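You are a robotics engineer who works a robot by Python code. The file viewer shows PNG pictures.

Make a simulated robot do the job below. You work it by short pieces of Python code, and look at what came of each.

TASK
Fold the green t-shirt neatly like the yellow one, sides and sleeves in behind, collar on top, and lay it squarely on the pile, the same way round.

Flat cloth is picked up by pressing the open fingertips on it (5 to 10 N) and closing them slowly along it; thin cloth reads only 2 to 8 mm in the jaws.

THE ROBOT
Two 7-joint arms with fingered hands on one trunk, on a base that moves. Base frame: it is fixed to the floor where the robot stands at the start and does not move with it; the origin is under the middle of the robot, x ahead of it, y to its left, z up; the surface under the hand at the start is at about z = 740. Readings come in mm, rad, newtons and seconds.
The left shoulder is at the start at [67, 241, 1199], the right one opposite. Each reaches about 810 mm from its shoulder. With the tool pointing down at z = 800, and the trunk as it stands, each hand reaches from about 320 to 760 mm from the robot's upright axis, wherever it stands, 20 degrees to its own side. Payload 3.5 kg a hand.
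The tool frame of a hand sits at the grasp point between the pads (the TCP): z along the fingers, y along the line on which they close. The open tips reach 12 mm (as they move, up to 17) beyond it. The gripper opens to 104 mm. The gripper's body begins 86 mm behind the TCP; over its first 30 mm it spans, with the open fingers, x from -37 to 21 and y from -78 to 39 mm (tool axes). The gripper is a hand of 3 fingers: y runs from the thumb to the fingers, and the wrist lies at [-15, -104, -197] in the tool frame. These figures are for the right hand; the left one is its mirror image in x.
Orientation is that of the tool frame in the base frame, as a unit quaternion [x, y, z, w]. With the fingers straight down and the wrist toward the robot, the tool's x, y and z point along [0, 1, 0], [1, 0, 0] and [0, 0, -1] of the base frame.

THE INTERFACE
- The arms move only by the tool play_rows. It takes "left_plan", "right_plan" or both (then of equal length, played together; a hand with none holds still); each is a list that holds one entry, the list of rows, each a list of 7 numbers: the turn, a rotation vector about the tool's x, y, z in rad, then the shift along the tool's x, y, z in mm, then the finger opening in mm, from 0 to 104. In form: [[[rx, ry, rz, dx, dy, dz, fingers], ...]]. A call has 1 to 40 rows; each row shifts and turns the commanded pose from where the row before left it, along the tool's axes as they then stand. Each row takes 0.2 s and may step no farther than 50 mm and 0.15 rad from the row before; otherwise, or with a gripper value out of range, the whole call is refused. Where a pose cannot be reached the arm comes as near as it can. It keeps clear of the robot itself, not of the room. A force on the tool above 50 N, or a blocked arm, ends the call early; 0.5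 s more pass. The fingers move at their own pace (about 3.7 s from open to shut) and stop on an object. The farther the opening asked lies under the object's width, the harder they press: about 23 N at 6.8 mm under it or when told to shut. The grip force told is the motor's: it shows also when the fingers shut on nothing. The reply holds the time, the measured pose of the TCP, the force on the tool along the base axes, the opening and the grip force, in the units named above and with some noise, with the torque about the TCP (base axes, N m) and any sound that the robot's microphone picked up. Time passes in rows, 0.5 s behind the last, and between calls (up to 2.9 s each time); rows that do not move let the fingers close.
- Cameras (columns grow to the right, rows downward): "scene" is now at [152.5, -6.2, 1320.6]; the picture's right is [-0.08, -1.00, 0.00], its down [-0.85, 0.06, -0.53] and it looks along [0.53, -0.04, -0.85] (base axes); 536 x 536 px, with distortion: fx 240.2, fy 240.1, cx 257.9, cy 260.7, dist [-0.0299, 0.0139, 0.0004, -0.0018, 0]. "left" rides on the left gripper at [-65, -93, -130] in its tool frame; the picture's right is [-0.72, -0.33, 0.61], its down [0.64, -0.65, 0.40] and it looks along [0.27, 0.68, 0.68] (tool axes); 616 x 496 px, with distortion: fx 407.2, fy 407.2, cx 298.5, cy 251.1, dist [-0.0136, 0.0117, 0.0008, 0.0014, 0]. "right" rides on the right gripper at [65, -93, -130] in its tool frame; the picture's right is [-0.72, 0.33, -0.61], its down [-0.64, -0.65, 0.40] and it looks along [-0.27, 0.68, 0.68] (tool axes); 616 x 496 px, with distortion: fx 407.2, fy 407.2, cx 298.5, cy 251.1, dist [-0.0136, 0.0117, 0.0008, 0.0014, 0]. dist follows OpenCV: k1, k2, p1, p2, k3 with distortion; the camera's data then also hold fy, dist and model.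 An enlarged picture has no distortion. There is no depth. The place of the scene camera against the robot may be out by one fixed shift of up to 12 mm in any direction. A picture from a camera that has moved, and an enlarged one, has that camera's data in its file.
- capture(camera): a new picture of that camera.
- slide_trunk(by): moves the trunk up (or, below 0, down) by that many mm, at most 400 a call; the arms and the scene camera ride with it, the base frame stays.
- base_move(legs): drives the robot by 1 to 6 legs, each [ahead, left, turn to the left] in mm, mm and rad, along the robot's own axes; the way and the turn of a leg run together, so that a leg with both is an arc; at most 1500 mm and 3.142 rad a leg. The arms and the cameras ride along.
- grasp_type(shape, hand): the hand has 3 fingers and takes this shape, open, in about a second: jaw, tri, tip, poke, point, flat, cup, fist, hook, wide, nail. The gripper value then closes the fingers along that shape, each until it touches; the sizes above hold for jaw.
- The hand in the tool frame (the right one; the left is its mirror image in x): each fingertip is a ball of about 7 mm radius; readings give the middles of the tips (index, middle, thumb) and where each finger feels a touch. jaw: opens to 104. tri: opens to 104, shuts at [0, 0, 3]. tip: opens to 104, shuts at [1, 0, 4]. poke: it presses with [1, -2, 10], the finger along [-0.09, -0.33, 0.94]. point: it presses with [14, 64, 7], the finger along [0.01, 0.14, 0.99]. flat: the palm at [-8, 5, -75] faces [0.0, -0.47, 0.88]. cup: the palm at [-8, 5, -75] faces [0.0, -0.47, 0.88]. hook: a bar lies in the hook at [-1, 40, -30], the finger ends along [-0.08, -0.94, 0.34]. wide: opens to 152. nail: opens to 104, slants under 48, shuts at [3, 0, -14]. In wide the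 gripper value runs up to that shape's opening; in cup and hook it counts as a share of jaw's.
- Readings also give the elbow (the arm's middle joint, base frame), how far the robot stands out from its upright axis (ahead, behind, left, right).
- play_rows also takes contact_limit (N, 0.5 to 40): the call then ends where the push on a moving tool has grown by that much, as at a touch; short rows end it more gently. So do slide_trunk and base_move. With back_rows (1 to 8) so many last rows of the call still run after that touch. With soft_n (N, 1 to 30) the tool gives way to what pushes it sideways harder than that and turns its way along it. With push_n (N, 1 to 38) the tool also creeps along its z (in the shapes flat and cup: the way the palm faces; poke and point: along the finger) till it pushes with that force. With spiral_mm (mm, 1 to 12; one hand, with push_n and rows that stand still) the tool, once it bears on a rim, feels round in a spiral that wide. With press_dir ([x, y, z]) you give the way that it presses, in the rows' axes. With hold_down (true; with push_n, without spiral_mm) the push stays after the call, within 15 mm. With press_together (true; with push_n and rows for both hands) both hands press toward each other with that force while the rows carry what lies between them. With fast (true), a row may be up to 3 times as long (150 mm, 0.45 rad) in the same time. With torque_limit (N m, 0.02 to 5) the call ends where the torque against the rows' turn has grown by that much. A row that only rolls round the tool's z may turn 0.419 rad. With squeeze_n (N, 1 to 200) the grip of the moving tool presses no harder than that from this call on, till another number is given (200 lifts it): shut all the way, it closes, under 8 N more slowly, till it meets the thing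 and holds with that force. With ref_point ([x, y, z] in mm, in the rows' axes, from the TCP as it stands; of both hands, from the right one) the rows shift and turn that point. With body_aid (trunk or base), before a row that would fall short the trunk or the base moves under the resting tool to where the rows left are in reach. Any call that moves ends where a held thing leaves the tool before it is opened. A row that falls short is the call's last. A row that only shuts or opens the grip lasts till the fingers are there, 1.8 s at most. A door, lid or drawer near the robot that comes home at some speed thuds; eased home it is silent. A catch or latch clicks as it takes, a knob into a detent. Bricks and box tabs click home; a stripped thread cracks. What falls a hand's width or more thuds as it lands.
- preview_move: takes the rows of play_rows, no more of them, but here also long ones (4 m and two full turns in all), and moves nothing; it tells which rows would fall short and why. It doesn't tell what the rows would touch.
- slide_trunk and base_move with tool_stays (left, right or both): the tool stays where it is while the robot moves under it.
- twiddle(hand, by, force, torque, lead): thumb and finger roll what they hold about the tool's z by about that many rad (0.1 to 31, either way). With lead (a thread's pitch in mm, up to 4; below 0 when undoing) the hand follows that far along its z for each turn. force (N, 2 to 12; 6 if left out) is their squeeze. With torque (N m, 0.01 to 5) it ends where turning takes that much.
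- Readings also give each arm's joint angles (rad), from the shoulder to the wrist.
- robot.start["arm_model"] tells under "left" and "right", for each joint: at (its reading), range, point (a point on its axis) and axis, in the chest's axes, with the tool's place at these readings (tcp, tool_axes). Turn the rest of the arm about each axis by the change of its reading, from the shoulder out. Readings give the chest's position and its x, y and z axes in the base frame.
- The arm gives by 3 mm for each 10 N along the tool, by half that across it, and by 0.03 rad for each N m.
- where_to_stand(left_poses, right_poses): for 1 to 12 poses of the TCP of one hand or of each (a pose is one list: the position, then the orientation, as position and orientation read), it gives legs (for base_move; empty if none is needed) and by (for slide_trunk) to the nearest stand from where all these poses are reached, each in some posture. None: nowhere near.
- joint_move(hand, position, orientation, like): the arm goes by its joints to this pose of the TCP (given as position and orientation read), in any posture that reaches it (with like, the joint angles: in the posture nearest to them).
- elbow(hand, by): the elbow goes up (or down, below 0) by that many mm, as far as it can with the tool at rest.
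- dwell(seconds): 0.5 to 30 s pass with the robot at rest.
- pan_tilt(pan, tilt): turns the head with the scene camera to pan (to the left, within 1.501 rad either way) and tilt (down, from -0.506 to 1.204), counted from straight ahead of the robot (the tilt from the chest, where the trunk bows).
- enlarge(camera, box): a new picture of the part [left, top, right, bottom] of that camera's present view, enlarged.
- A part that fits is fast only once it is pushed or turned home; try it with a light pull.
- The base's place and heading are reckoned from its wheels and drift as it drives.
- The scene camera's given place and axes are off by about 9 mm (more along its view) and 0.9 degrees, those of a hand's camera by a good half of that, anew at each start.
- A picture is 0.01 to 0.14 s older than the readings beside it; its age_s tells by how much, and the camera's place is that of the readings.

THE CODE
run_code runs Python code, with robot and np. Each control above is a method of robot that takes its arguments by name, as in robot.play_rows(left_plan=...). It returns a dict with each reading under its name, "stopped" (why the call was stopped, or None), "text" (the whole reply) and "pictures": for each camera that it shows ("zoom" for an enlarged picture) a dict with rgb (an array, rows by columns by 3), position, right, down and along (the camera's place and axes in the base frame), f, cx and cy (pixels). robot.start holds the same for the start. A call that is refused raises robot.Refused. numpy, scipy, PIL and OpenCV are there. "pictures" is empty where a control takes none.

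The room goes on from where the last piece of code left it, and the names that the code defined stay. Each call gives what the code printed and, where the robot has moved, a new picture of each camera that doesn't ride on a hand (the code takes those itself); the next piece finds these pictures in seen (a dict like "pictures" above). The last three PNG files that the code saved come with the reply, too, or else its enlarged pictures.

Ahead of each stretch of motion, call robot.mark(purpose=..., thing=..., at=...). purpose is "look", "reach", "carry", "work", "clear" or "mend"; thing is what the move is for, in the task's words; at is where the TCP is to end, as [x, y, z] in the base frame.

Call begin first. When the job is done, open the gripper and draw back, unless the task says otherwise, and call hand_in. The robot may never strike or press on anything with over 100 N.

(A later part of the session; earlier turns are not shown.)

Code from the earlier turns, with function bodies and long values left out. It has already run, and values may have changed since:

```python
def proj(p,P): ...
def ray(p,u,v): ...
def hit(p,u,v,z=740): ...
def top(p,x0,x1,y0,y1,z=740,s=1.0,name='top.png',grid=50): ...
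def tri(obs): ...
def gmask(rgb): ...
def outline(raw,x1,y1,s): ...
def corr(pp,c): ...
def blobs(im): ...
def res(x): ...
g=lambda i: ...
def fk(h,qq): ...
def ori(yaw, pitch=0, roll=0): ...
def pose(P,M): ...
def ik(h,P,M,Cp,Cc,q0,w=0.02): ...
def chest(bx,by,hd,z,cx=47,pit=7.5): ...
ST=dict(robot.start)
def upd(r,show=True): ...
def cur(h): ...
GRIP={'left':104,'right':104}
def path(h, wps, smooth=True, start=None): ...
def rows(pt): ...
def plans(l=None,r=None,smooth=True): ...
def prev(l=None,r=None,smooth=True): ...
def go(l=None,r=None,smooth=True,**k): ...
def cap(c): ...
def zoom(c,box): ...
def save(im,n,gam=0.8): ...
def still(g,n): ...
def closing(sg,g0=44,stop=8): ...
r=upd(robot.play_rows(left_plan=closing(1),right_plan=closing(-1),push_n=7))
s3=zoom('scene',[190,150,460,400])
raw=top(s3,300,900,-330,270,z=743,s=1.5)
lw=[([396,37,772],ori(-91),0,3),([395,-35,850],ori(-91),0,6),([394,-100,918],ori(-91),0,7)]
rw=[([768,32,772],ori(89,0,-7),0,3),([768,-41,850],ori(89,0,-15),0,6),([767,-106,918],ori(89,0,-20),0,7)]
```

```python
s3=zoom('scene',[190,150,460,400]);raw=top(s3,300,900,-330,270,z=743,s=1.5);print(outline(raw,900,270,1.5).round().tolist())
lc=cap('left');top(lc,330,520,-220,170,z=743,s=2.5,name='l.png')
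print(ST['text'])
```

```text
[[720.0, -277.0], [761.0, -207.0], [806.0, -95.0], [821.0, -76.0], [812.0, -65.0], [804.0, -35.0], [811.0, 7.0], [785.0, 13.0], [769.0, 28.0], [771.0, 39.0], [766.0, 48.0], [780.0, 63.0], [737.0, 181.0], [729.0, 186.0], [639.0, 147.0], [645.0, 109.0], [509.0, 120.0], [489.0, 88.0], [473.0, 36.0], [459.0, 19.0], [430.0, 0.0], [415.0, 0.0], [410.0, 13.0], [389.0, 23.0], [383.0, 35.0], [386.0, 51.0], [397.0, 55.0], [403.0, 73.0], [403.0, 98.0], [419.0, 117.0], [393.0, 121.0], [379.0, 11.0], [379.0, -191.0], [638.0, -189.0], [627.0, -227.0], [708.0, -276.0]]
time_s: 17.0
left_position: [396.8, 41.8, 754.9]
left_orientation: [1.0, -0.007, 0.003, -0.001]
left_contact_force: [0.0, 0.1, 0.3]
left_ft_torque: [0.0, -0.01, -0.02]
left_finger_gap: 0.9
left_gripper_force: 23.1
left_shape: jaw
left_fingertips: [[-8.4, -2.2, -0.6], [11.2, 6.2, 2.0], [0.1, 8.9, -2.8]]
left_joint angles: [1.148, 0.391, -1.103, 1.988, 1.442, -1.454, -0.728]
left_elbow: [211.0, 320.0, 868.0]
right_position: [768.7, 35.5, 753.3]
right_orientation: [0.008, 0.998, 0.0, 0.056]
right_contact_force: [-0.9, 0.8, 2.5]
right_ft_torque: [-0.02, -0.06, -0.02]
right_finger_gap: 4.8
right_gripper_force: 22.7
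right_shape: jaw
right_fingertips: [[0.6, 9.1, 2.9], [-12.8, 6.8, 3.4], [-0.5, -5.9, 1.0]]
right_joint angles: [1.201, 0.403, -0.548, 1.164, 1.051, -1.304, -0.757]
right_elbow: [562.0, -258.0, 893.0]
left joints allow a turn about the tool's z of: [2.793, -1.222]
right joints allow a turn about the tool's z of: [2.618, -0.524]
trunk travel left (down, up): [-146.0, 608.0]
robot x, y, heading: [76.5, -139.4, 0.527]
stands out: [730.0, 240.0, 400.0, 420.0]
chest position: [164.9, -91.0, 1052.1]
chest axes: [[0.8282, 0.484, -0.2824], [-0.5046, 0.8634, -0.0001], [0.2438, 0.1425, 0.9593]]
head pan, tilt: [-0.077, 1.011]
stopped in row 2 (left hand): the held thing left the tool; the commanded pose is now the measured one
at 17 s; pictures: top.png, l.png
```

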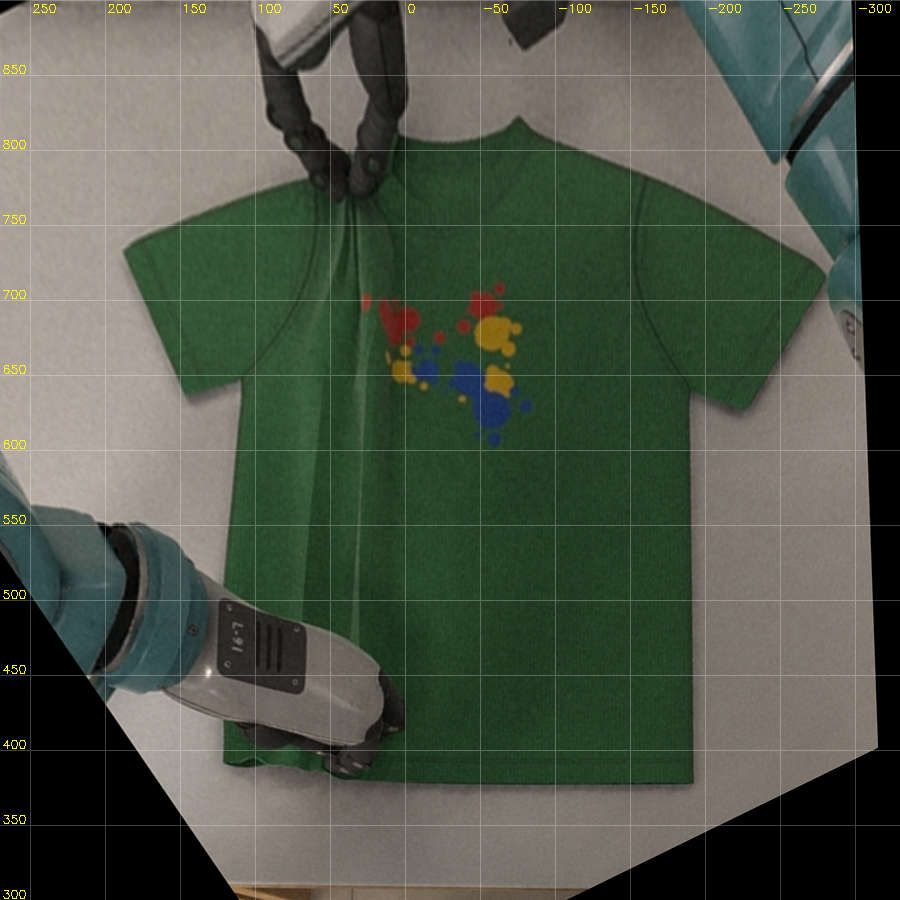

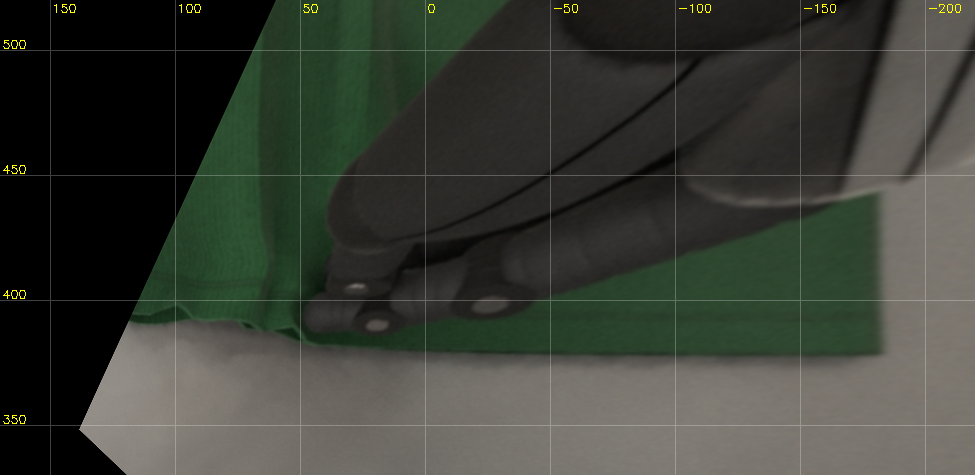

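```python
robot.mark(purpose='mend',thing='green t-shirt, pinch the hem again at the left fold line',at=[410,55,753])
go([([399,44,768],ori(-91),8,2),([408,53,768],ori(-91),56,9),([410,55,759],ori(-91),56,3)])
r=upd(robot.play_rows(left_plan=still(56,7),push_n=9))
save(cap('left'),'l0.png',0.7)
cl_=[[0,0,0,0,0,0.12,g] for g in range(52,-1,-4)]+[[0,0,0,0,0,0,0]]*3
r=upd(robot.play_rows(left_plan=[cl_],push_n=9,squeeze_n=11));GRIP['left']=0
save(cap('left'),'l.png',0.7);save(zoom('left',[270,240,430,410]),'lz.png',0.6)
```

```text
stopped: None t 20.3
left [409.9, 54.9, 759.2] F [0.4, 0.4, 0.1] gap 54.6 grip 0.0 tips [[-6.9, 35.2, 4.0], [11.1, 35.2, 3.1], [0.3, -35.9, 3.2]] q [1.171, 0.389, -1.08, 1.923, 1.484, -1.471, -0.778] elb [215.0, 322.0, 874.0]
right [768.5, 35.4, 753.9] F [-0.7, 0.7, 1.1] gap 4.6 grip 22.3 tips [[0.6, 9.1, 2.9], [-12.8, 6.8, 3.4], [-0.5, -5.9, 1.0]] q [1.201, 0.403, -0.548, 1.164, 1.049, -1.306, -0.756] elb [562.0, -258.0, 893.0]
stopped: None t 22.2
left [410.4, 54.1, 753.2] F [0.0, 0.6, 9.5] gap 55.9 grip 0.1 tips [[-6.9, 35.2, 4.0], [9.6, 35.1, 3.2], [0.3, -35.9, 3.2]] q [1.157, 0.391, -1.084, 1.915, 1.475, -1.459, -0.798] elb [212.0, 321.0, 871.0]
right [768.3, 35.3, 754.1] F [-0.4, 0.4, 0.5] gap 4.6 grip 23.0 tips [[0.6, 9.1, 2.9], [-12.8, 6.8, 3.4], [-0.5, -5.9, 1.0]] q [1.201, 0.403, -0.55, 1.164, 1.049, -1.306, -0.756] elb [562.0, -258.0, 893.0]
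stopped: None t 26.9
left [410.2, 53.5, 751.2] F [0.3, -1.8, 10.0] gap 15.1 grip 11.1 tips [[-5.2, 10.0, 2.2], [11.5, 11.3, 2.0], [-1.0, -7.8, -0.6]] q [1.154, 0.389, -1.087, 1.911, 1.473, -1.456, -0.799] elb [212.0, 321.0, 870.0]
right [768.3, 35.1, 754.2] F [-0.6, 0.8, 0.7] gap 4.6 grip 22.8 tips [[0.6, 9.1, 2.9], [-12.8, 6.8, 3.4], [-0.5, -5.9, 1.0]] q [1.201, 0.403, -0.548, 1.164, 1.049, -1.306, -0.756] elb [562.0, -258.0, 893.0]
at 27 s; pictures: scene, l0.png, l.png, lz.png
```

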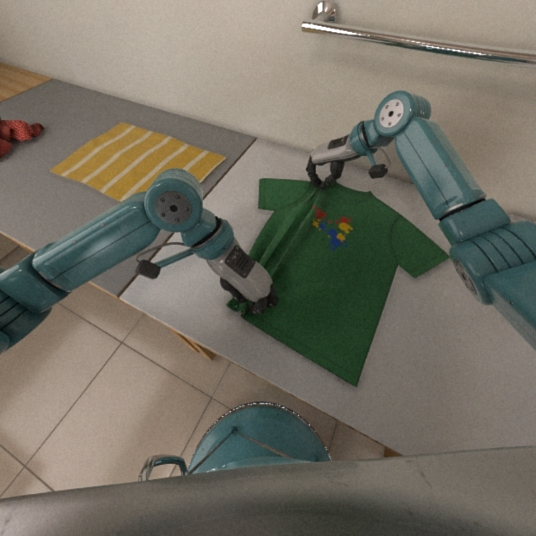

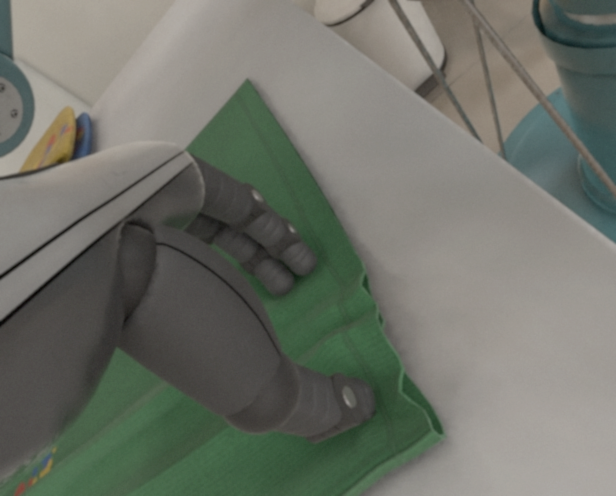

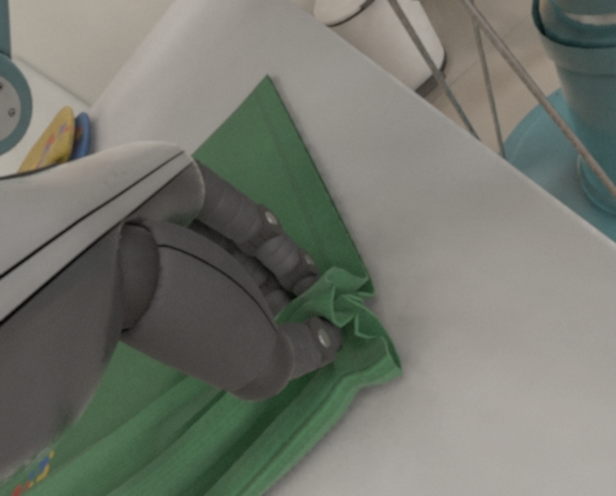

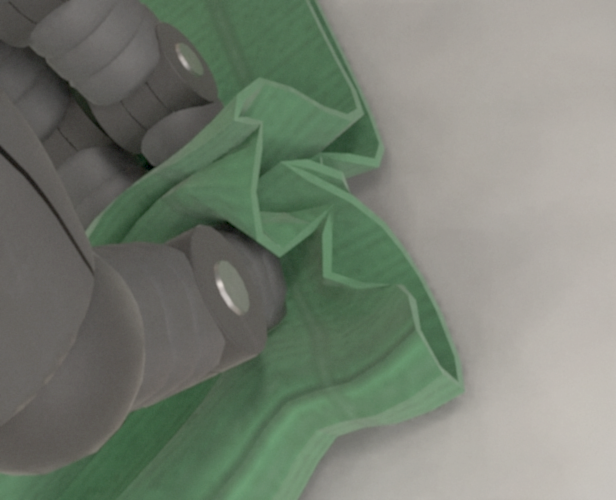

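```python
robot.mark(purpose='work',thing='green t-shirt, lift the left side to tuck it behind',at=[768,-106,918])
lw=[([409,48,772],ori(-91),0,3),([407,-30,850],ori(-91),0,6),([406,-96,918],ori(-91),0,7)]
rw=[([768,31,773],ori(89,0,-7),0,3),([768,-41,850],ori(89,0,-15),0,6),([767,-106,918],ori(89,0,-20),0,7)]
go(lw,rw)
save(cap('left'),'l.png',0.7);save(cap('right'),'r.png',0.7);save(zoom('scene',[190,90,470,400]),'s.png',0.7)
```

```text
stopped: stopped in row 7 (right hand): the held thing left the tool; the commanded pose is now the measured one t 28.7
left [407.3, 7.2, 813.1] F [0.3, 0.2, -0.2] gap 9.8 grip 11.1 tips [[-5.8, 9.3, 3.1], [11.2, 10.5, 2.7], [-1.1, -8.4, 1.5]] q [1.269, 0.253, -1.075, 1.984, 1.489, -1.52, -0.557] elb [255.0, 299.0, 892.0]
right [768.9, -6.6, 815.6] F [-1.0, -0.2, 0.3] gap 0.0 grip 10.6 tips [[6.0, 4.7, 3.1], [-11.7, 3.8, 2.8], [0.3, -3.2, 0.9]] q [1.185, 0.545, -0.494, 1.435, 1.068, -1.412, -0.67] elb [569.0, -301.0, 901.0]
at 29 s; pictures: scene, l.png, r.png, s.png
```

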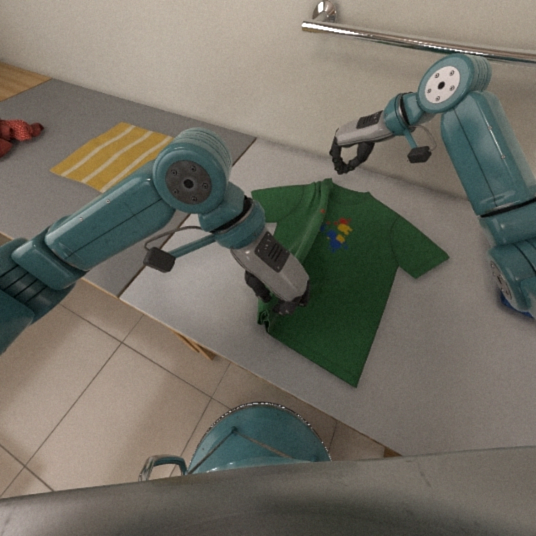

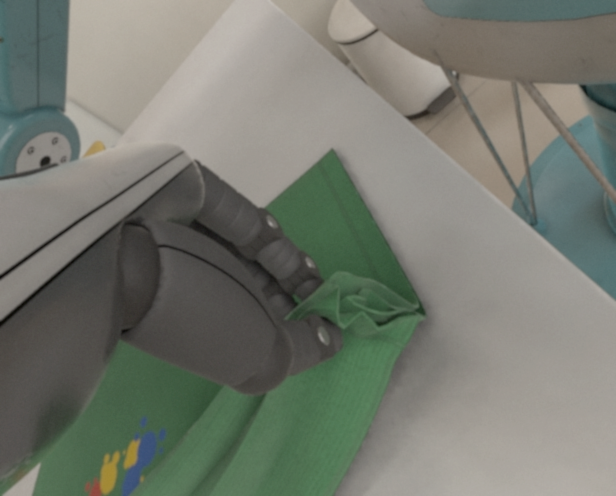

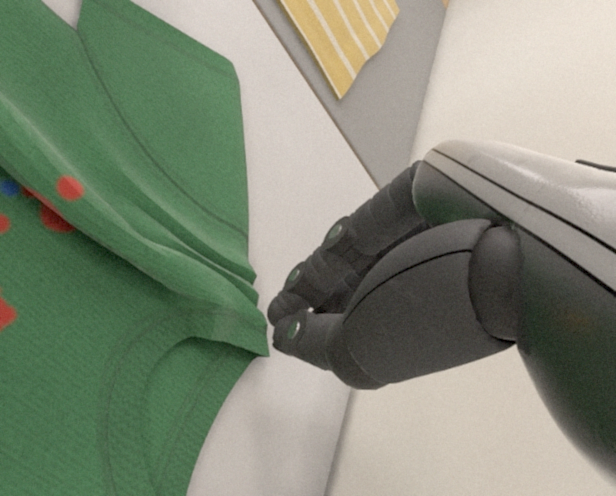

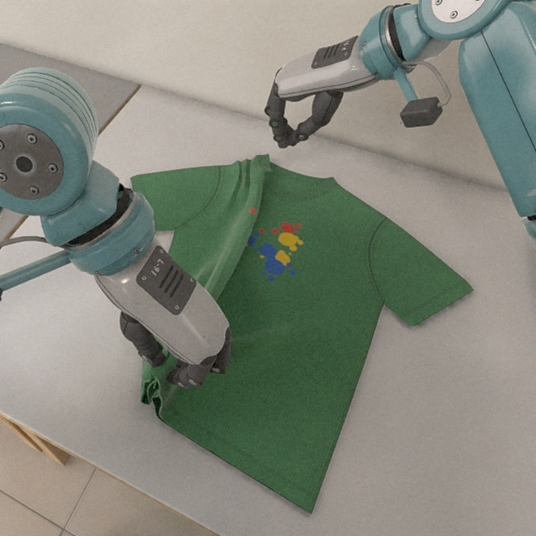

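```python
s3=zoom('scene',[190,150,460,400]);raw=top(s3,300,900,-330,270,z=745,s=1.5);print(outline(raw,900,270,1.5).round().tolist())
rc=cap('right');top(rc,620,860,-120,220,z=748,s=2.5,name='r.png')
save(zoom('right',[130,220,320,400]),'rz.png',0.7)
```

```text
[[815.0, 19.0], [807.0, 31.0], [791.0, 39.0], [780.0, 56.0], [765.0, 65.0], [689.0, 174.0], [675.0, 183.0], [656.0, 168.0], [656.0, 157.0], [638.0, 131.0], [603.0, 111.0], [614.0, 88.0], [574.0, 77.0], [542.0, 6.0], [521.0, -21.0], [505.0, -33.0], [475.0, -43.0], [455.0, -44.0], [449.0, -29.0], [428.0, -26.0], [419.0, -12.0], [419.0, 9.0], [427.0, 11.0], [437.0, 5.0], [445.0, 8.0], [459.0, 43.0], [453.0, 31.0], [441.0, 23.0], [426.0, 27.0], [428.0, 42.0], [386.0, 23.0], [391.0, 13.0], [377.0, -3.0], [362.0, -161.0], [619.0, -185.0], [605.0, -221.0], [692.0, -280.0], [752.0, -191.0], [795.0, -97.0], [809.0, -83.0], [798.0, -60.0], [795.0, -27.0], [801.0, 10.0]]
at 29 s; pictures: top.png, r.png, rz.png
```

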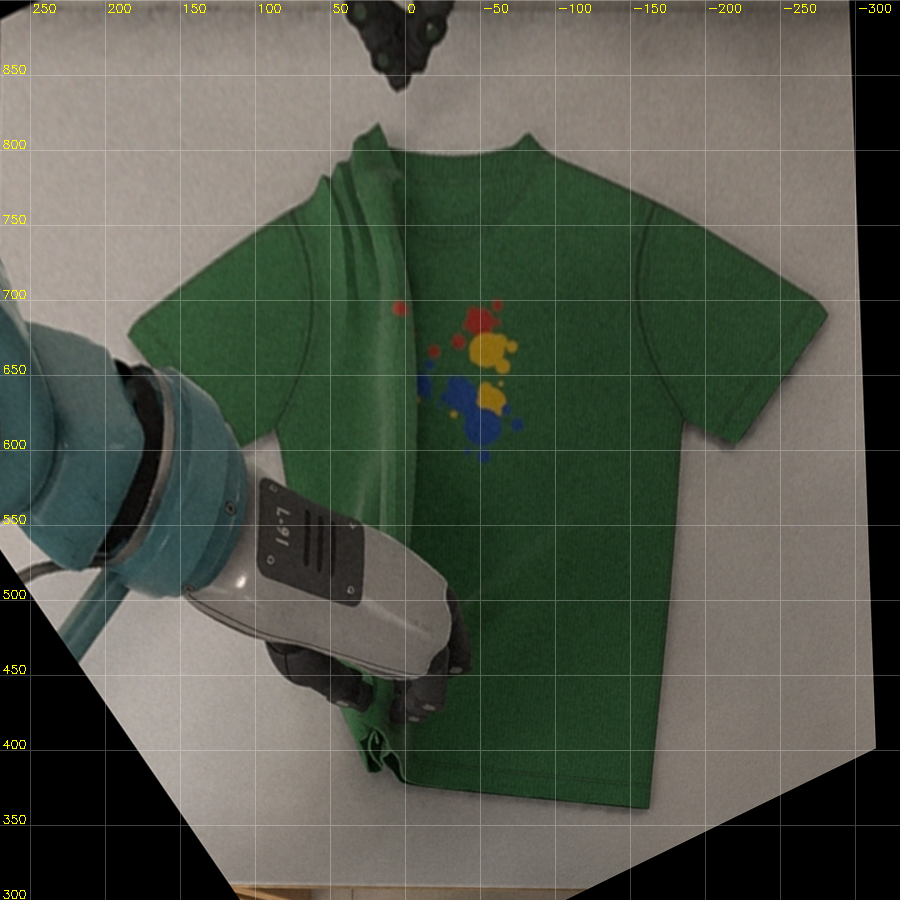

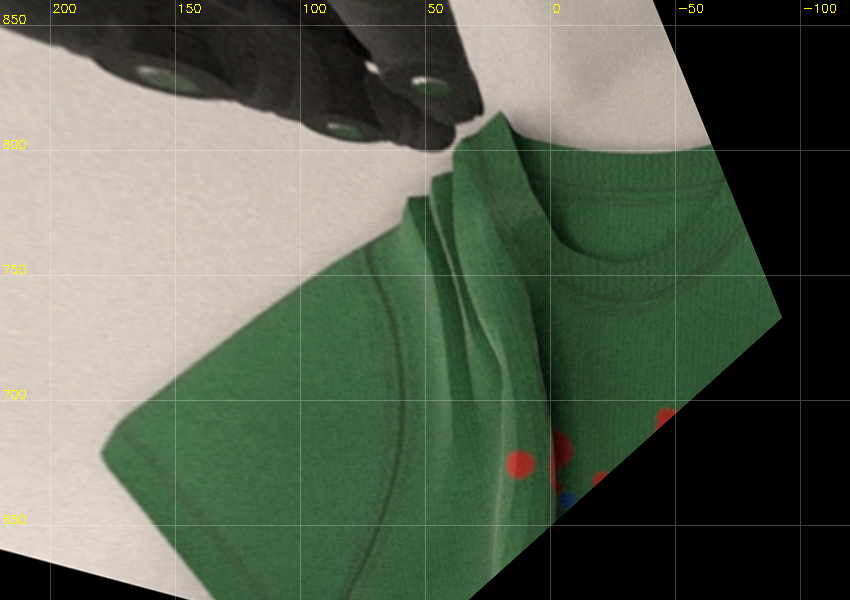

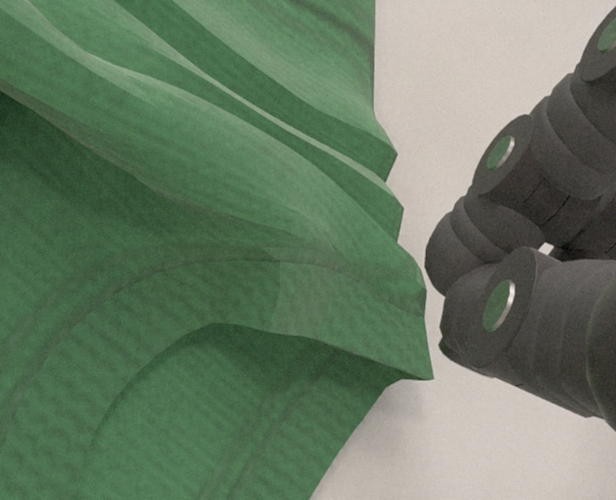

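```python
robot.mark(purpose='mend',thing='green t-shirt, pinch the left shoulder again',at=[746,40,753])
go(None,[([750,34,785],ori(91,0,-8),52,9),([746,40,762],ori(92,0,-5),52,4)])
r=upd(robot.play_rows(right_plan=still(52,8),push_n=9))
save(cap('right'),'r0.png',0.7)
def pinch_rows(g0): return [[[0,0,0,0,0,0.12,g] for g in range(g0-4,-1,-4)]+[[0,0,0,0,0,0,0]]*3]
r=upd(robot.play_rows(right_plan=pinch_rows(52),push_n=9,squeeze_n=14));GRIP['right']=0
save(cap('right'),'r.png',0.7);save(zoom('right',[200,250,400,450]),'rz.png',0.6)
```

```text
stopped: None t 31.9
left [407.3, 7.0, 813.3] F [0.2, 0.2, -0.1] gap 9.6 grip 10.8 tips [[-5.8, 9.3, 3.1], [11.2, 10.5, 2.7], [-0.5, -7.9, 0.7]] q [1.269, 0.253, -1.075, 1.986, 1.489, -1.52, -0.559] elb [255.0, 299.0, 892.0]
right [745.6, 39.8, 761.6] F [-0.4, -1.0, 0.3] gap 49.9 grip 0.0 tips [[6.4, 33.1, 3.2], [-10.8, 33.2, 3.9], [-0.3, -34.2, 2.9]] q [1.185, 0.407, -0.55, 1.239, 1.077, -1.36, -0.733] elb [561.0, -261.0, 890.0]
stopped: None t 33.9
left [406.7, 6.8, 813.3] F [0.4, 0.3, 0.0] gap 9.6 grip 10.7 tips [[-5.8, 9.3, 3.1], [11.2, 10.5, 2.7], [-0.5, -7.9, 0.7]] q [1.267, 0.253, -1.075, 1.984, 1.489, -1.52, -0.559] elb [255.0, 299.0, 892.0]
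right [747.1, 40.7, 752.9] F [-1.6, -0.4, 9.4] gap 51.9 grip 0.1 tips [[6.4, 33.1, 3.2], [-10.8, 33.2, 3.9], [-0.3, -34.2, 2.9]] q [1.175, 0.401, -0.548, 1.218, 1.079, -1.335, -0.757] elb [559.0, -260.0, 887.0]
stopped: None t 38.7
left [406.7, 6.9, 813.5] F [0.1, 0.5, 0.0] gap 9.6 grip 11.1 tips [[-5.8, 9.3, 3.1], [11.2, 10.5, 2.7], [-0.5, -7.9, 0.7]] q [1.267, 0.253, -1.075, 1.986, 1.489, -1.52, -0.559] elb [255.0, 299.0, 892.0]
right [747.1, 41.7, 751.5] F [-0.8, 0.9, 8.5] gap 11.7 grip 13.6 tips [[5.9, 11.3, 2.5], [-11.0, 11.8, 3.0], [0.7, -6.7, -0.3]] q [1.173, 0.4, -0.548, 1.215, 1.079, -1.33, -0.761] elb [558.0, -260.0, 886.0]
at 39 s; pictures: scene, r0.png, r.png, rz.png
```

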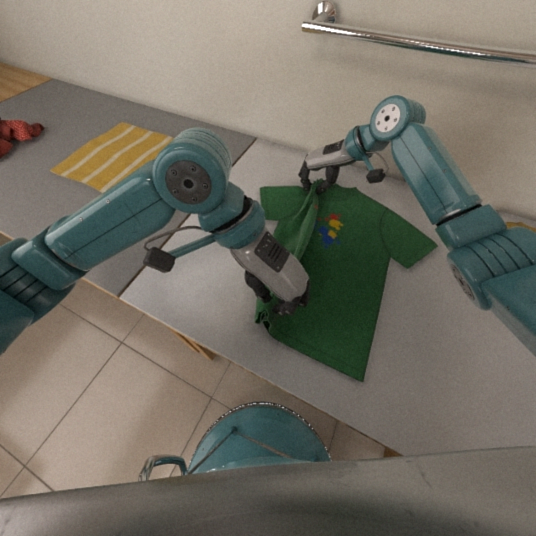

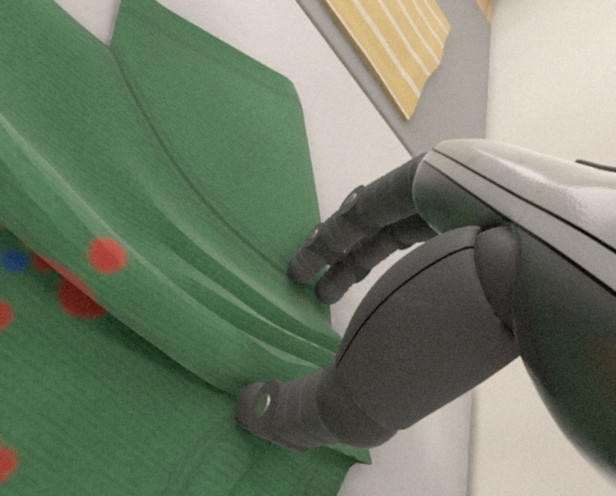

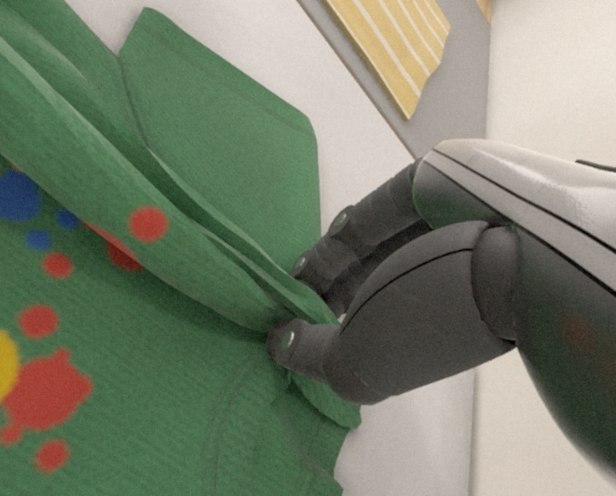

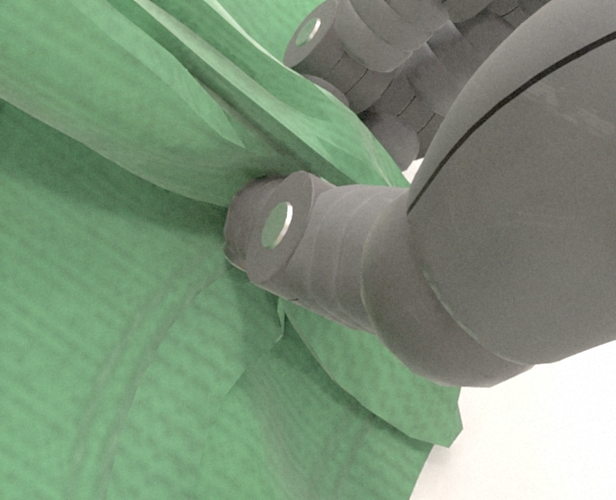

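```python
robot.mark(purpose='work',thing='green t-shirt, lift the left side to tuck it behind',at=[750,-85,900])
lw=[([407,4,816],ori(-91),0,3),([406,-22,842],ori(-91),0,6),([405,-72,900],ori(-91),0,6)]
rw=[([747,36,772],ori(91,0,-6),0,3),([749,-28,842],ori(90,0,-11),0,6),([749,-80,900],ori(89,0,-15),0,6)]
go(lw,rw)
save(cap('left'),'l.png',0.7);save(cap('right'),'r.png',0.7);save(zoom('scene',[190,90,470,400]),'s.png',0.7)
```

```text
stopped: None t 42.2
left [405.9, -71.8, 899.8] F [-0.1, 0.6, -0.3] gap 9.6 grip 11.0 tips [[-5.8, 9.3, 3.1], [11.2, 10.5, 2.7], [-0.5, -7.9, 0.7]] q [1.459, -0.026, -1.047, 1.93, 1.529, -1.574, -0.281] elb [321.0, 241.0, 943.0]
right [749.3, -80.7, 894.5] F [-1.0, 0.4, 0.0] gap 11.2 grip 14.1 tips [[5.9, 11.3, 2.5], [-11.0, 11.8, 3.0], [0.7, -6.7, -0.3]] q [1.183, 0.738, -0.368, 1.709, 1.192, -1.592, -0.579] elb [571.0, -359.0, 924.0]
at 43 s; pictures: scene, l.png, r.png, s.png
```

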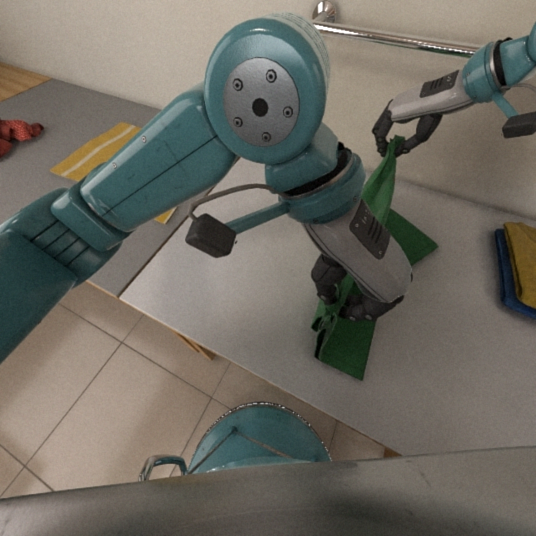

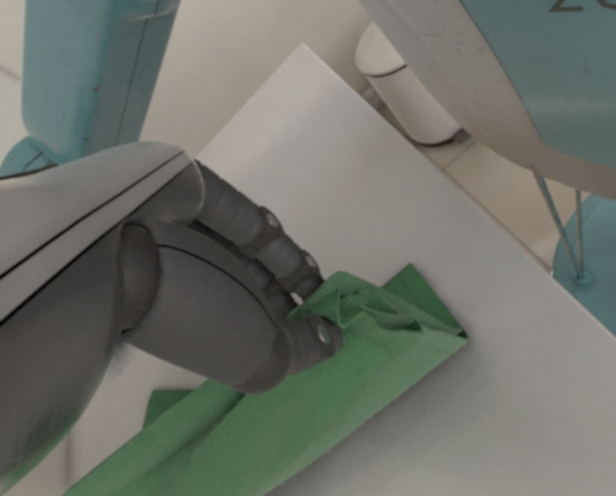

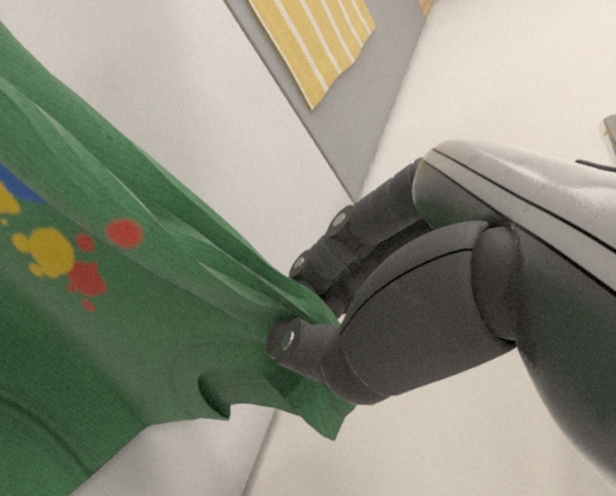

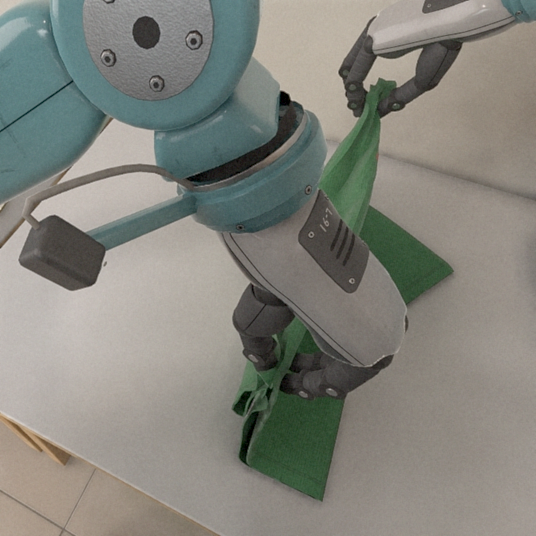

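```python
robot.mark(purpose='work',thing='green t-shirt, lay the left side and sleeve in behind',at=[749,70,764])
lw=[([405,-5,840],ori(-91,8),0,6),([406,50,780],ori(-91,22),0,6),([406,86,764],ori(-91,30),0,5)]
rw=[([749,-20,838],ori(89,-8,-11),0,6),([750,34,780],ori(89,-22,-7),0,6),([750,68,764],ori(89,-30,-5),0,5)]
prev(lw,rw);go(lw,rw)
save(cap('left'),'l.png',0.7);save(cap('right'),'r.png',0.7);save(zoom('scene',[190,120,470,400]),'s.png',0.7)
```

```text
left_plan 17 max step 15.6 0.041
right_plan 17 max step 14.6 0.042
every row is in reach
left fingertips at the last pose, as now bent (base frame): [[400.0, 76.0, 765.0], [417.0, 74.0, 765.0], [405.0, 90.0, 759.0]]
right fingertips at the last pose, as now bent (base frame): [[745.0, 76.0, 756.0], [762.0, 78.0, 756.0], [749.0, 63.0, 766.0]]
stopped: None t 46.9
left [406.5, 84.9, 763.3] F [0.8, 0.0, 0.1] gap 9.6 grip 11.0 tips [[-5.8, 9.3, 3.1], [11.2, 10.5, 2.7], [-0.5, -7.9, 0.7]] q [0.908, 0.473, -0.773, 1.691, 1.899, -1.473, -1.258] elb [154.0, 320.0, 833.0]
right [750.4, 68.1, 764.2] F [-0.5, -0.9, -0.5] gap 10.9 grip 14.3 tips [[5.9, 11.3, 2.5], [-11.0, 11.8, 3.0], [0.7, -6.7, -0.3]] q [1.607, 0.002, -0.834, 0.452, 0.826, -1.489, -0.75] elb [549.0, -121.0, 991.0]
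at 47 s; pictures: scene, l.png, r.png, s.png
```

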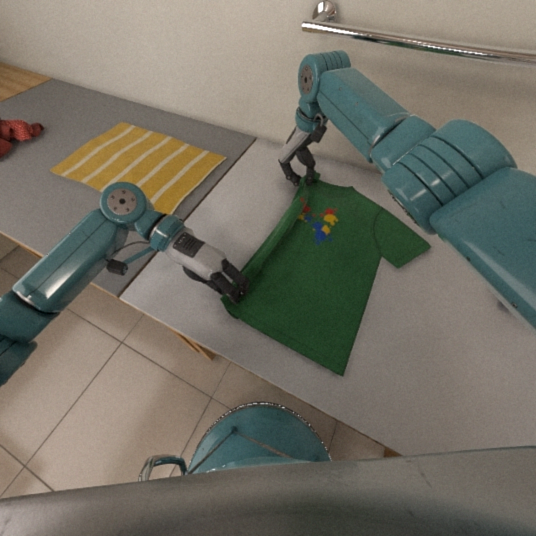

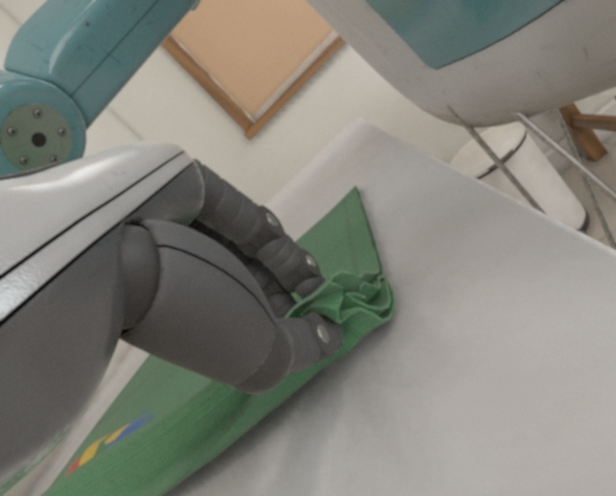

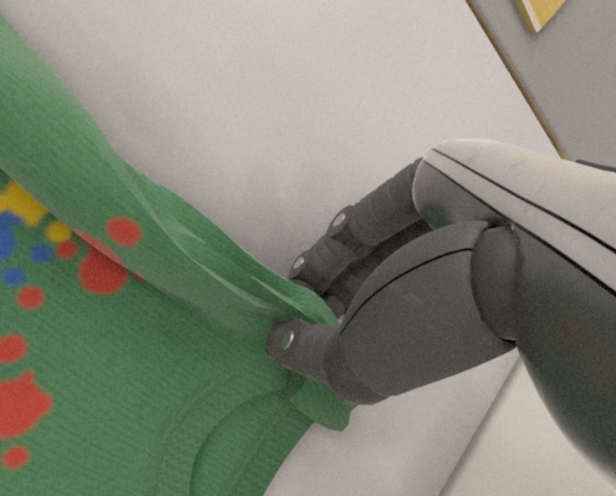

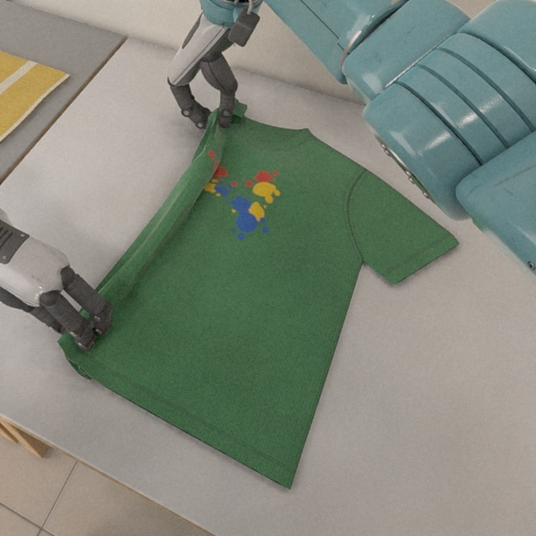

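```python
robot.mark(purpose='clear',thing='green t-shirt, let go of the left fold',at=[735,40,830])
lw=[([406,100,769],ori(-91,22),44,8),([406,98,800],ori(-91,12),52,3),([410,50,830],ori(-91,0),52,5)]
rw=[([750,82,769],ori(89,-20,-5),44,8),([748,80,800],ori(89,-10,-8),52,3),([735,35,830],ori(89,0,-12),52,5)]
prev(lw,rw);go(lw,rw)
save(cap('right'),'r.png',0.7);s3=zoom('scene',[190,120,470,400]);save(s3,'s.png',0.7)
raw=top(s3,300,900,-330,270,z=745,s=1.5);print(outline(raw,900,270,1.5).round().tolist())
```

```text
left_plan 16 max step 15.1 0.058
right_plan 16 max step 14.6 0.061
every row is in reach
left fingertips at the last pose, as now bent (base frame): [[404.0, 41.0, 827.0], [421.0, 40.0, 827.0], [409.0, 57.0, 829.0]]
right fingertips at the last pose, as now bent (base frame): [[730.0, 46.0, 826.0], [746.0, 47.0, 829.0], [734.0, 29.0, 829.0]]
stopped: None t 50.7
left [409.7, 50.0, 829.6] F [-0.1, 0.3, 0.3] gap 50.7 grip 0.1 tips [[-6.8, 33.0, 4.2], [11.6, 32.9, 3.8], [0.9, -33.5, 2.7]] q [1.272, 0.328, -0.974, 1.974, 1.574, -1.593, -0.635] elb [241.0, 319.0, 898.0]
right [734.8, 35.3, 829.9] F [-0.7, 0.3, 0.0] gap 50.7 grip 0.1 tips [[5.7, 32.6, 3.3], [-11.6, 33.3, 4.9], [-0.5, -33.9, 2.6]] q [1.204, 0.469, -0.545, 1.527, 0.983, -1.443, -0.52] elb [567.0, -277.0, 899.0]
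[[803.0, 83.0], [790.0, 98.0], [751.0, 99.0], [686.0, 89.0], [615.0, 85.0], [568.0, 90.0], [546.0, 57.0], [524.0, 38.0], [494.0, -1.0], [477.0, -5.0], [454.0, 7.0], [449.0, 13.0], [431.0, 15.0], [426.0, 28.0], [433.0, 38.0], [447.0, 36.0], [464.0, 57.0], [462.0, 85.0], [469.0, 105.0], [453.0, 108.0], [442.0, 103.0], [428.0, 117.0], [393.0, 127.0], [377.0, 71.0], [368.0, -133.0], [624.0, -144.0], [627.0, -147.0], [614.0, -181.0], [702.0, -237.0], [714.0, -223.0], [761.0, -141.0], [796.0, -53.0], [809.0, -35.0], [795.0, 3.0], [797.0, 52.0], [801.0, 62.0], [809.0, 67.0], [802.0, 77.0]]
at 51 s; pictures: scene, r.png, s.png, top.png
```

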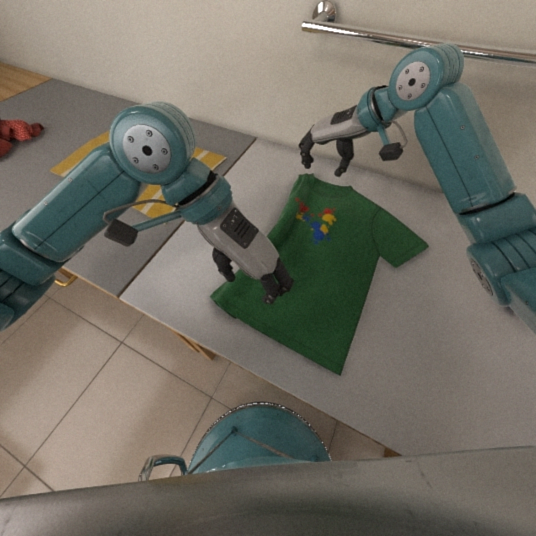

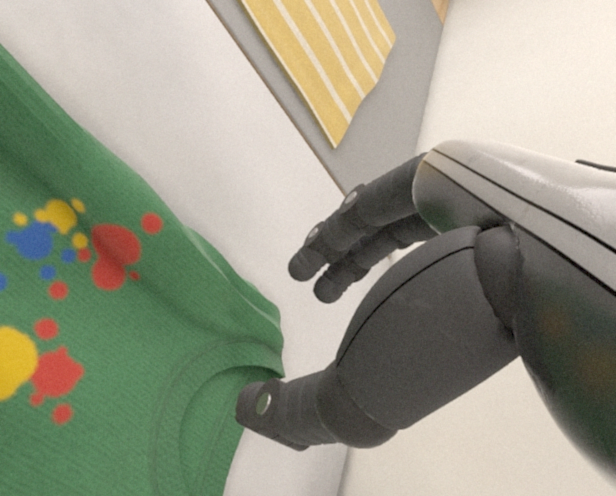

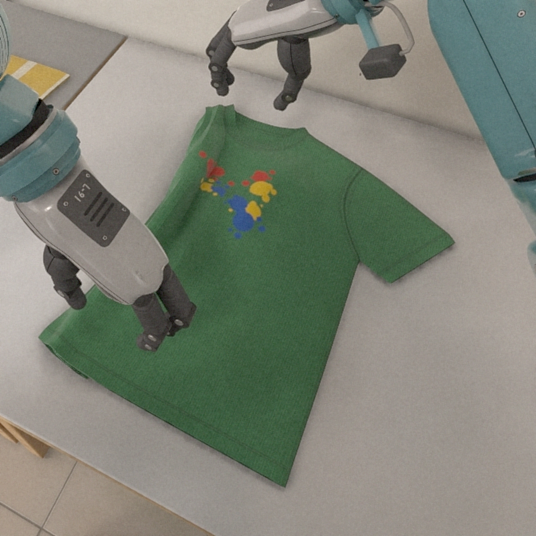

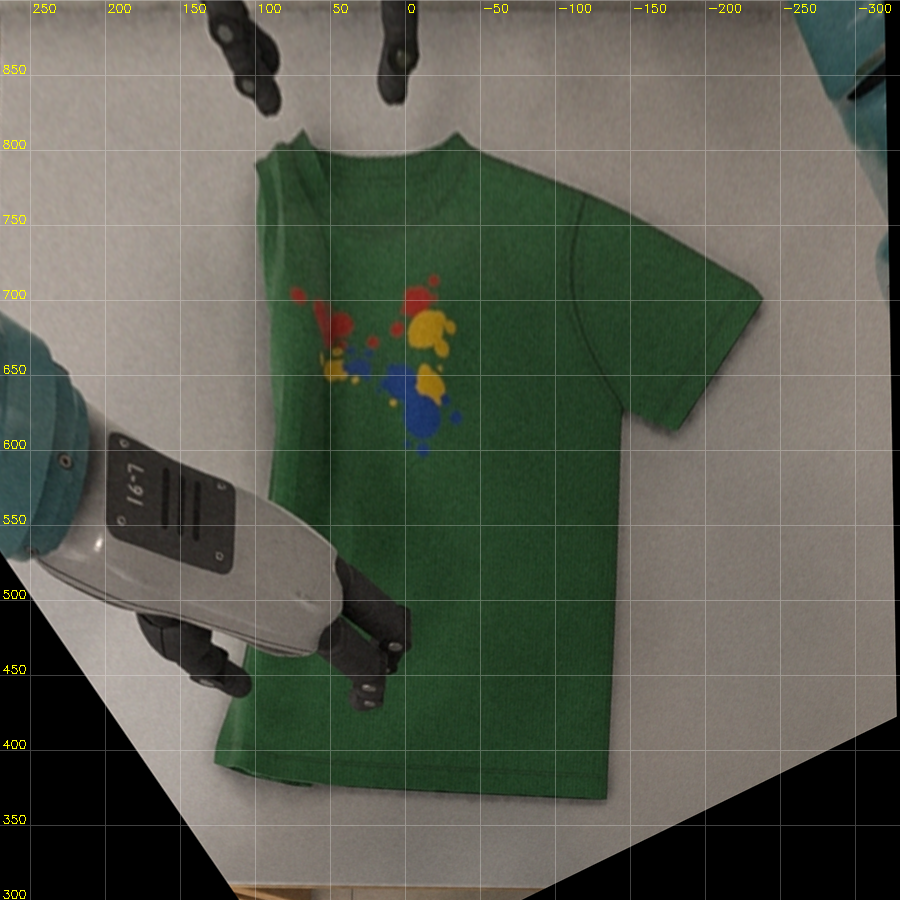

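```python
robot.mark(purpose='reach',thing='green t-shirt, right fold line at shoulder and hem',at=[756,-70,753])
lw=[([402,-45,795],ori(-92),56,5),([400,-58,760],ori(-92),56,4)]
rw=[([752,-58,795],ori(88,0,-8),56,5),([756,-70,760],ori(88,0,-4),56,4)]
go(lw,rw)
r=upd(robot.play_rows(left_plan=still(56,8),right_plan=still(56,8),push_n=9))
save(cap('right'),'r0.png',0.7)
robot.mark(purpose='work',thing='green t-shirt, pinch the right fold line',at=[756,-70,752])
r=upd(robot.play_rows(left_plan=pinch_rows(56),right_plan=pinch_rows(56),push_n=9,squeeze_n=14));GRIP.update(left=0,right=0)
save(cap('right'),'r.png',0.7);save(cap('left'),'l.png',0.7)
```

```text
stopped: None t 52.8
left [400.9, -58.0, 759.4] F [-0.4, 0.5, 0.4] gap 55.0 grip 0.1 tips [[-6.2, 34.0, 3.3], [10.8, 35.0, 4.8], [0.4, -35.3, 3.5]] q [1.155, 0.124, -1.213, 1.93, 1.292, -1.435, -0.541] elb [260.0, 255.0, 859.0]
right [756.1, -69.8, 760.3] F [0.4, 0.1, 0.0] gap 54.8 grip 0.1 tips [[6.2, 34.3, 4.2], [-10.6, 34.2, 3.9], [0.4, -36.1, 3.4]] q [1.011, 0.654, -0.405, 1.44, 1.203, -1.405, -0.749] elb [549.0, -347.0, 880.0]
stopped: None t 54.9
left [400.7, -58.8, 752.9] F [0.2, 1.2, 9.0] gap 55.9 grip 0.2 tips [[-5.0, 35.3, 4.2], [10.8, 35.0, 4.8], [0.4, -35.3, 3.5]] q [1.141, 0.129, -1.22, 1.923, 1.281, -1.419, -0.557] elb [257.0, 255.0, 856.0]
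right [756.2, -70.0, 753.0] F [-0.3, -0.1, 8.8] gap 55.5 grip 0.0 tips [[6.4, 34.7, 4.0], [-10.6, 34.2, 3.9], [0.4, -36.1, 3.4]] q [0.997, 0.651, -0.403, 1.428, 1.203, -1.386, -0.768] elb [547.0, -348.0, 877.0]
stopped: None t 60.9
left [400.5, -59.2, 752.2] F [0.8, -1.2, 9.0] gap 8.2 grip 13.6 tips [[-6.0, 8.8, 2.1], [11.0, 9.8, 3.1], [-1.2, -6.1, 1.1]] q [1.14, 0.129, -1.222, 1.92, 1.283, -1.417, -0.559] elb [257.0, 255.0, 855.0]
right [756.8, -68.8, 751.9] F [-1.2, 1.9, 9.5] gap 12.3 grip 13.8 tips [[6.0, 10.9, 3.2], [-11.3, 12.2, 3.4], [1.1, -5.4, 0.8]] q [0.997, 0.648, -0.403, 1.422, 1.203, -1.382, -0.77] elb [547.0, -347.0, 876.0]
at 61 s; pictures: scene, r0.png, r.png, l.png
```

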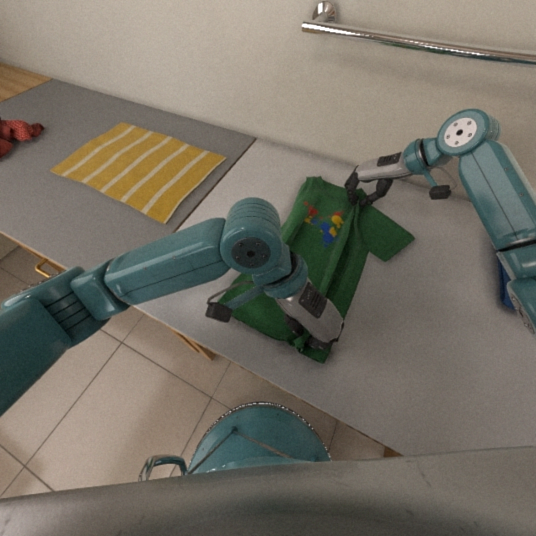

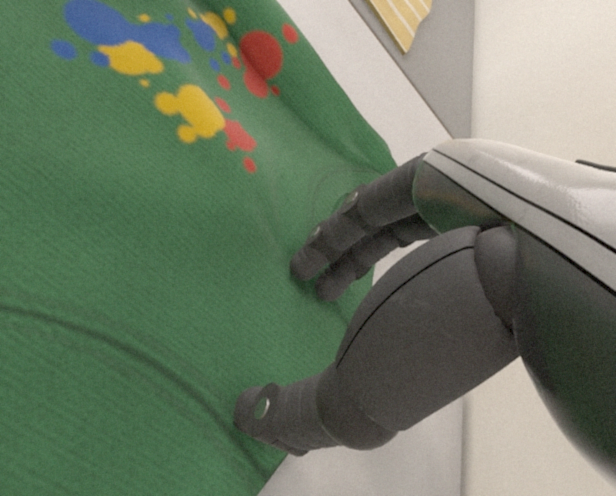

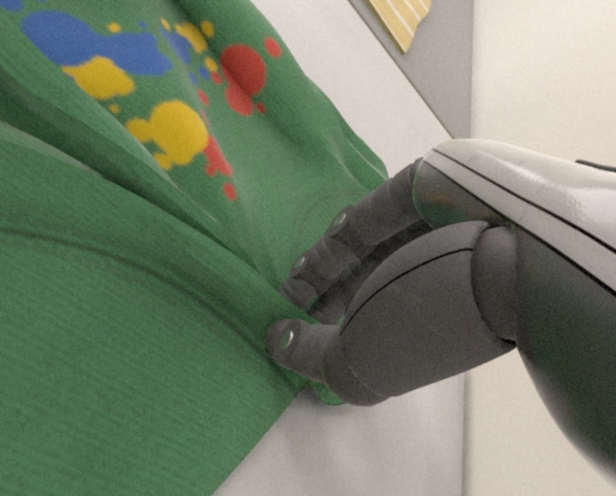

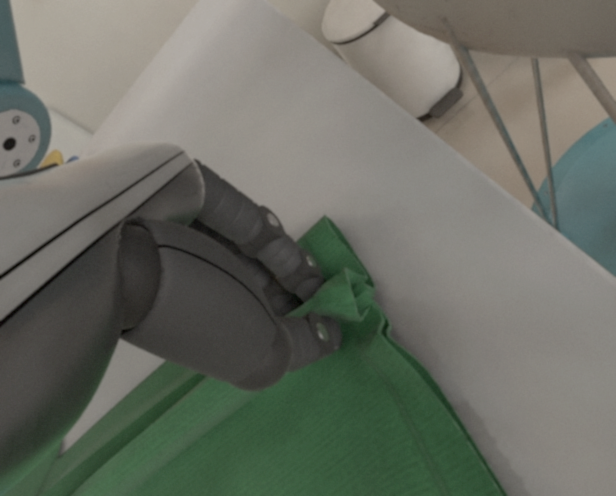

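```python
save(zoom('left',[280,200,450,380]),'lz.png',0.6)
robot.mark(purpose='work',thing='green t-shirt, lift the right side to tuck it behind',at=[756,62,910])
lw=[([400.5,-53,775],ori(-92),0,3),([401,18,848],ori(-92),0,7),([402,78,913],ori(-92),0,7)]
rw=[([756.5,-63,775],ori(88,0,-5),0,3),([756,5,848],ori(88,0,-11),0,7),([756.5,62,913],ori(88,0,-16),0,7)]
prev(lw,rw);go(lw,rw)
save(cap('right'),'r.png',0.7);save(cap('left'),'l.png',0.7)
```

```text
left_plan 17 max step 16.7 0.003
right_plan 17 max step 16.3 0.015
every row is in reach
left fingertips at the last pose, as now bent (base frame): [[396.0, 69.0, 907.0], [413.0, 68.0, 907.0], [402.0, 84.0, 909.0]]
right fingertips at the last pose, as now bent (base frame): [[753.0, 74.0, 902.0], [769.0, 74.0, 906.0], [757.0, 57.0, 905.0]]
stopped: None t 65.2
left [402.9, 78.0, 909.9] F [0.6, -0.3, 0.0] gap 7.9 grip 13.8 tips [[-6.0, 8.8, 2.1], [11.0, 9.8, 3.1], [-1.2, -6.1, 1.1]] q [1.426, 0.337, -0.841, 1.963, 1.765, -1.719, -0.56] elb [256.0, 333.0, 942.0]
right [757.8, 62.2, 906.2] F [-1.0, 0.1, -0.3] gap 8.8 grip 13.7 tips [[6.0, 10.9, 3.2], [-10.4, 10.7, 3.7], [1.1, -5.4, 0.8]] q [1.436, 0.38, -0.585, 1.374, 0.955, -1.522, -0.522] elb [586.0, -236.0, 952.0]
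at 66 s; pictures: scene, lz.png, r.png, l.png
```

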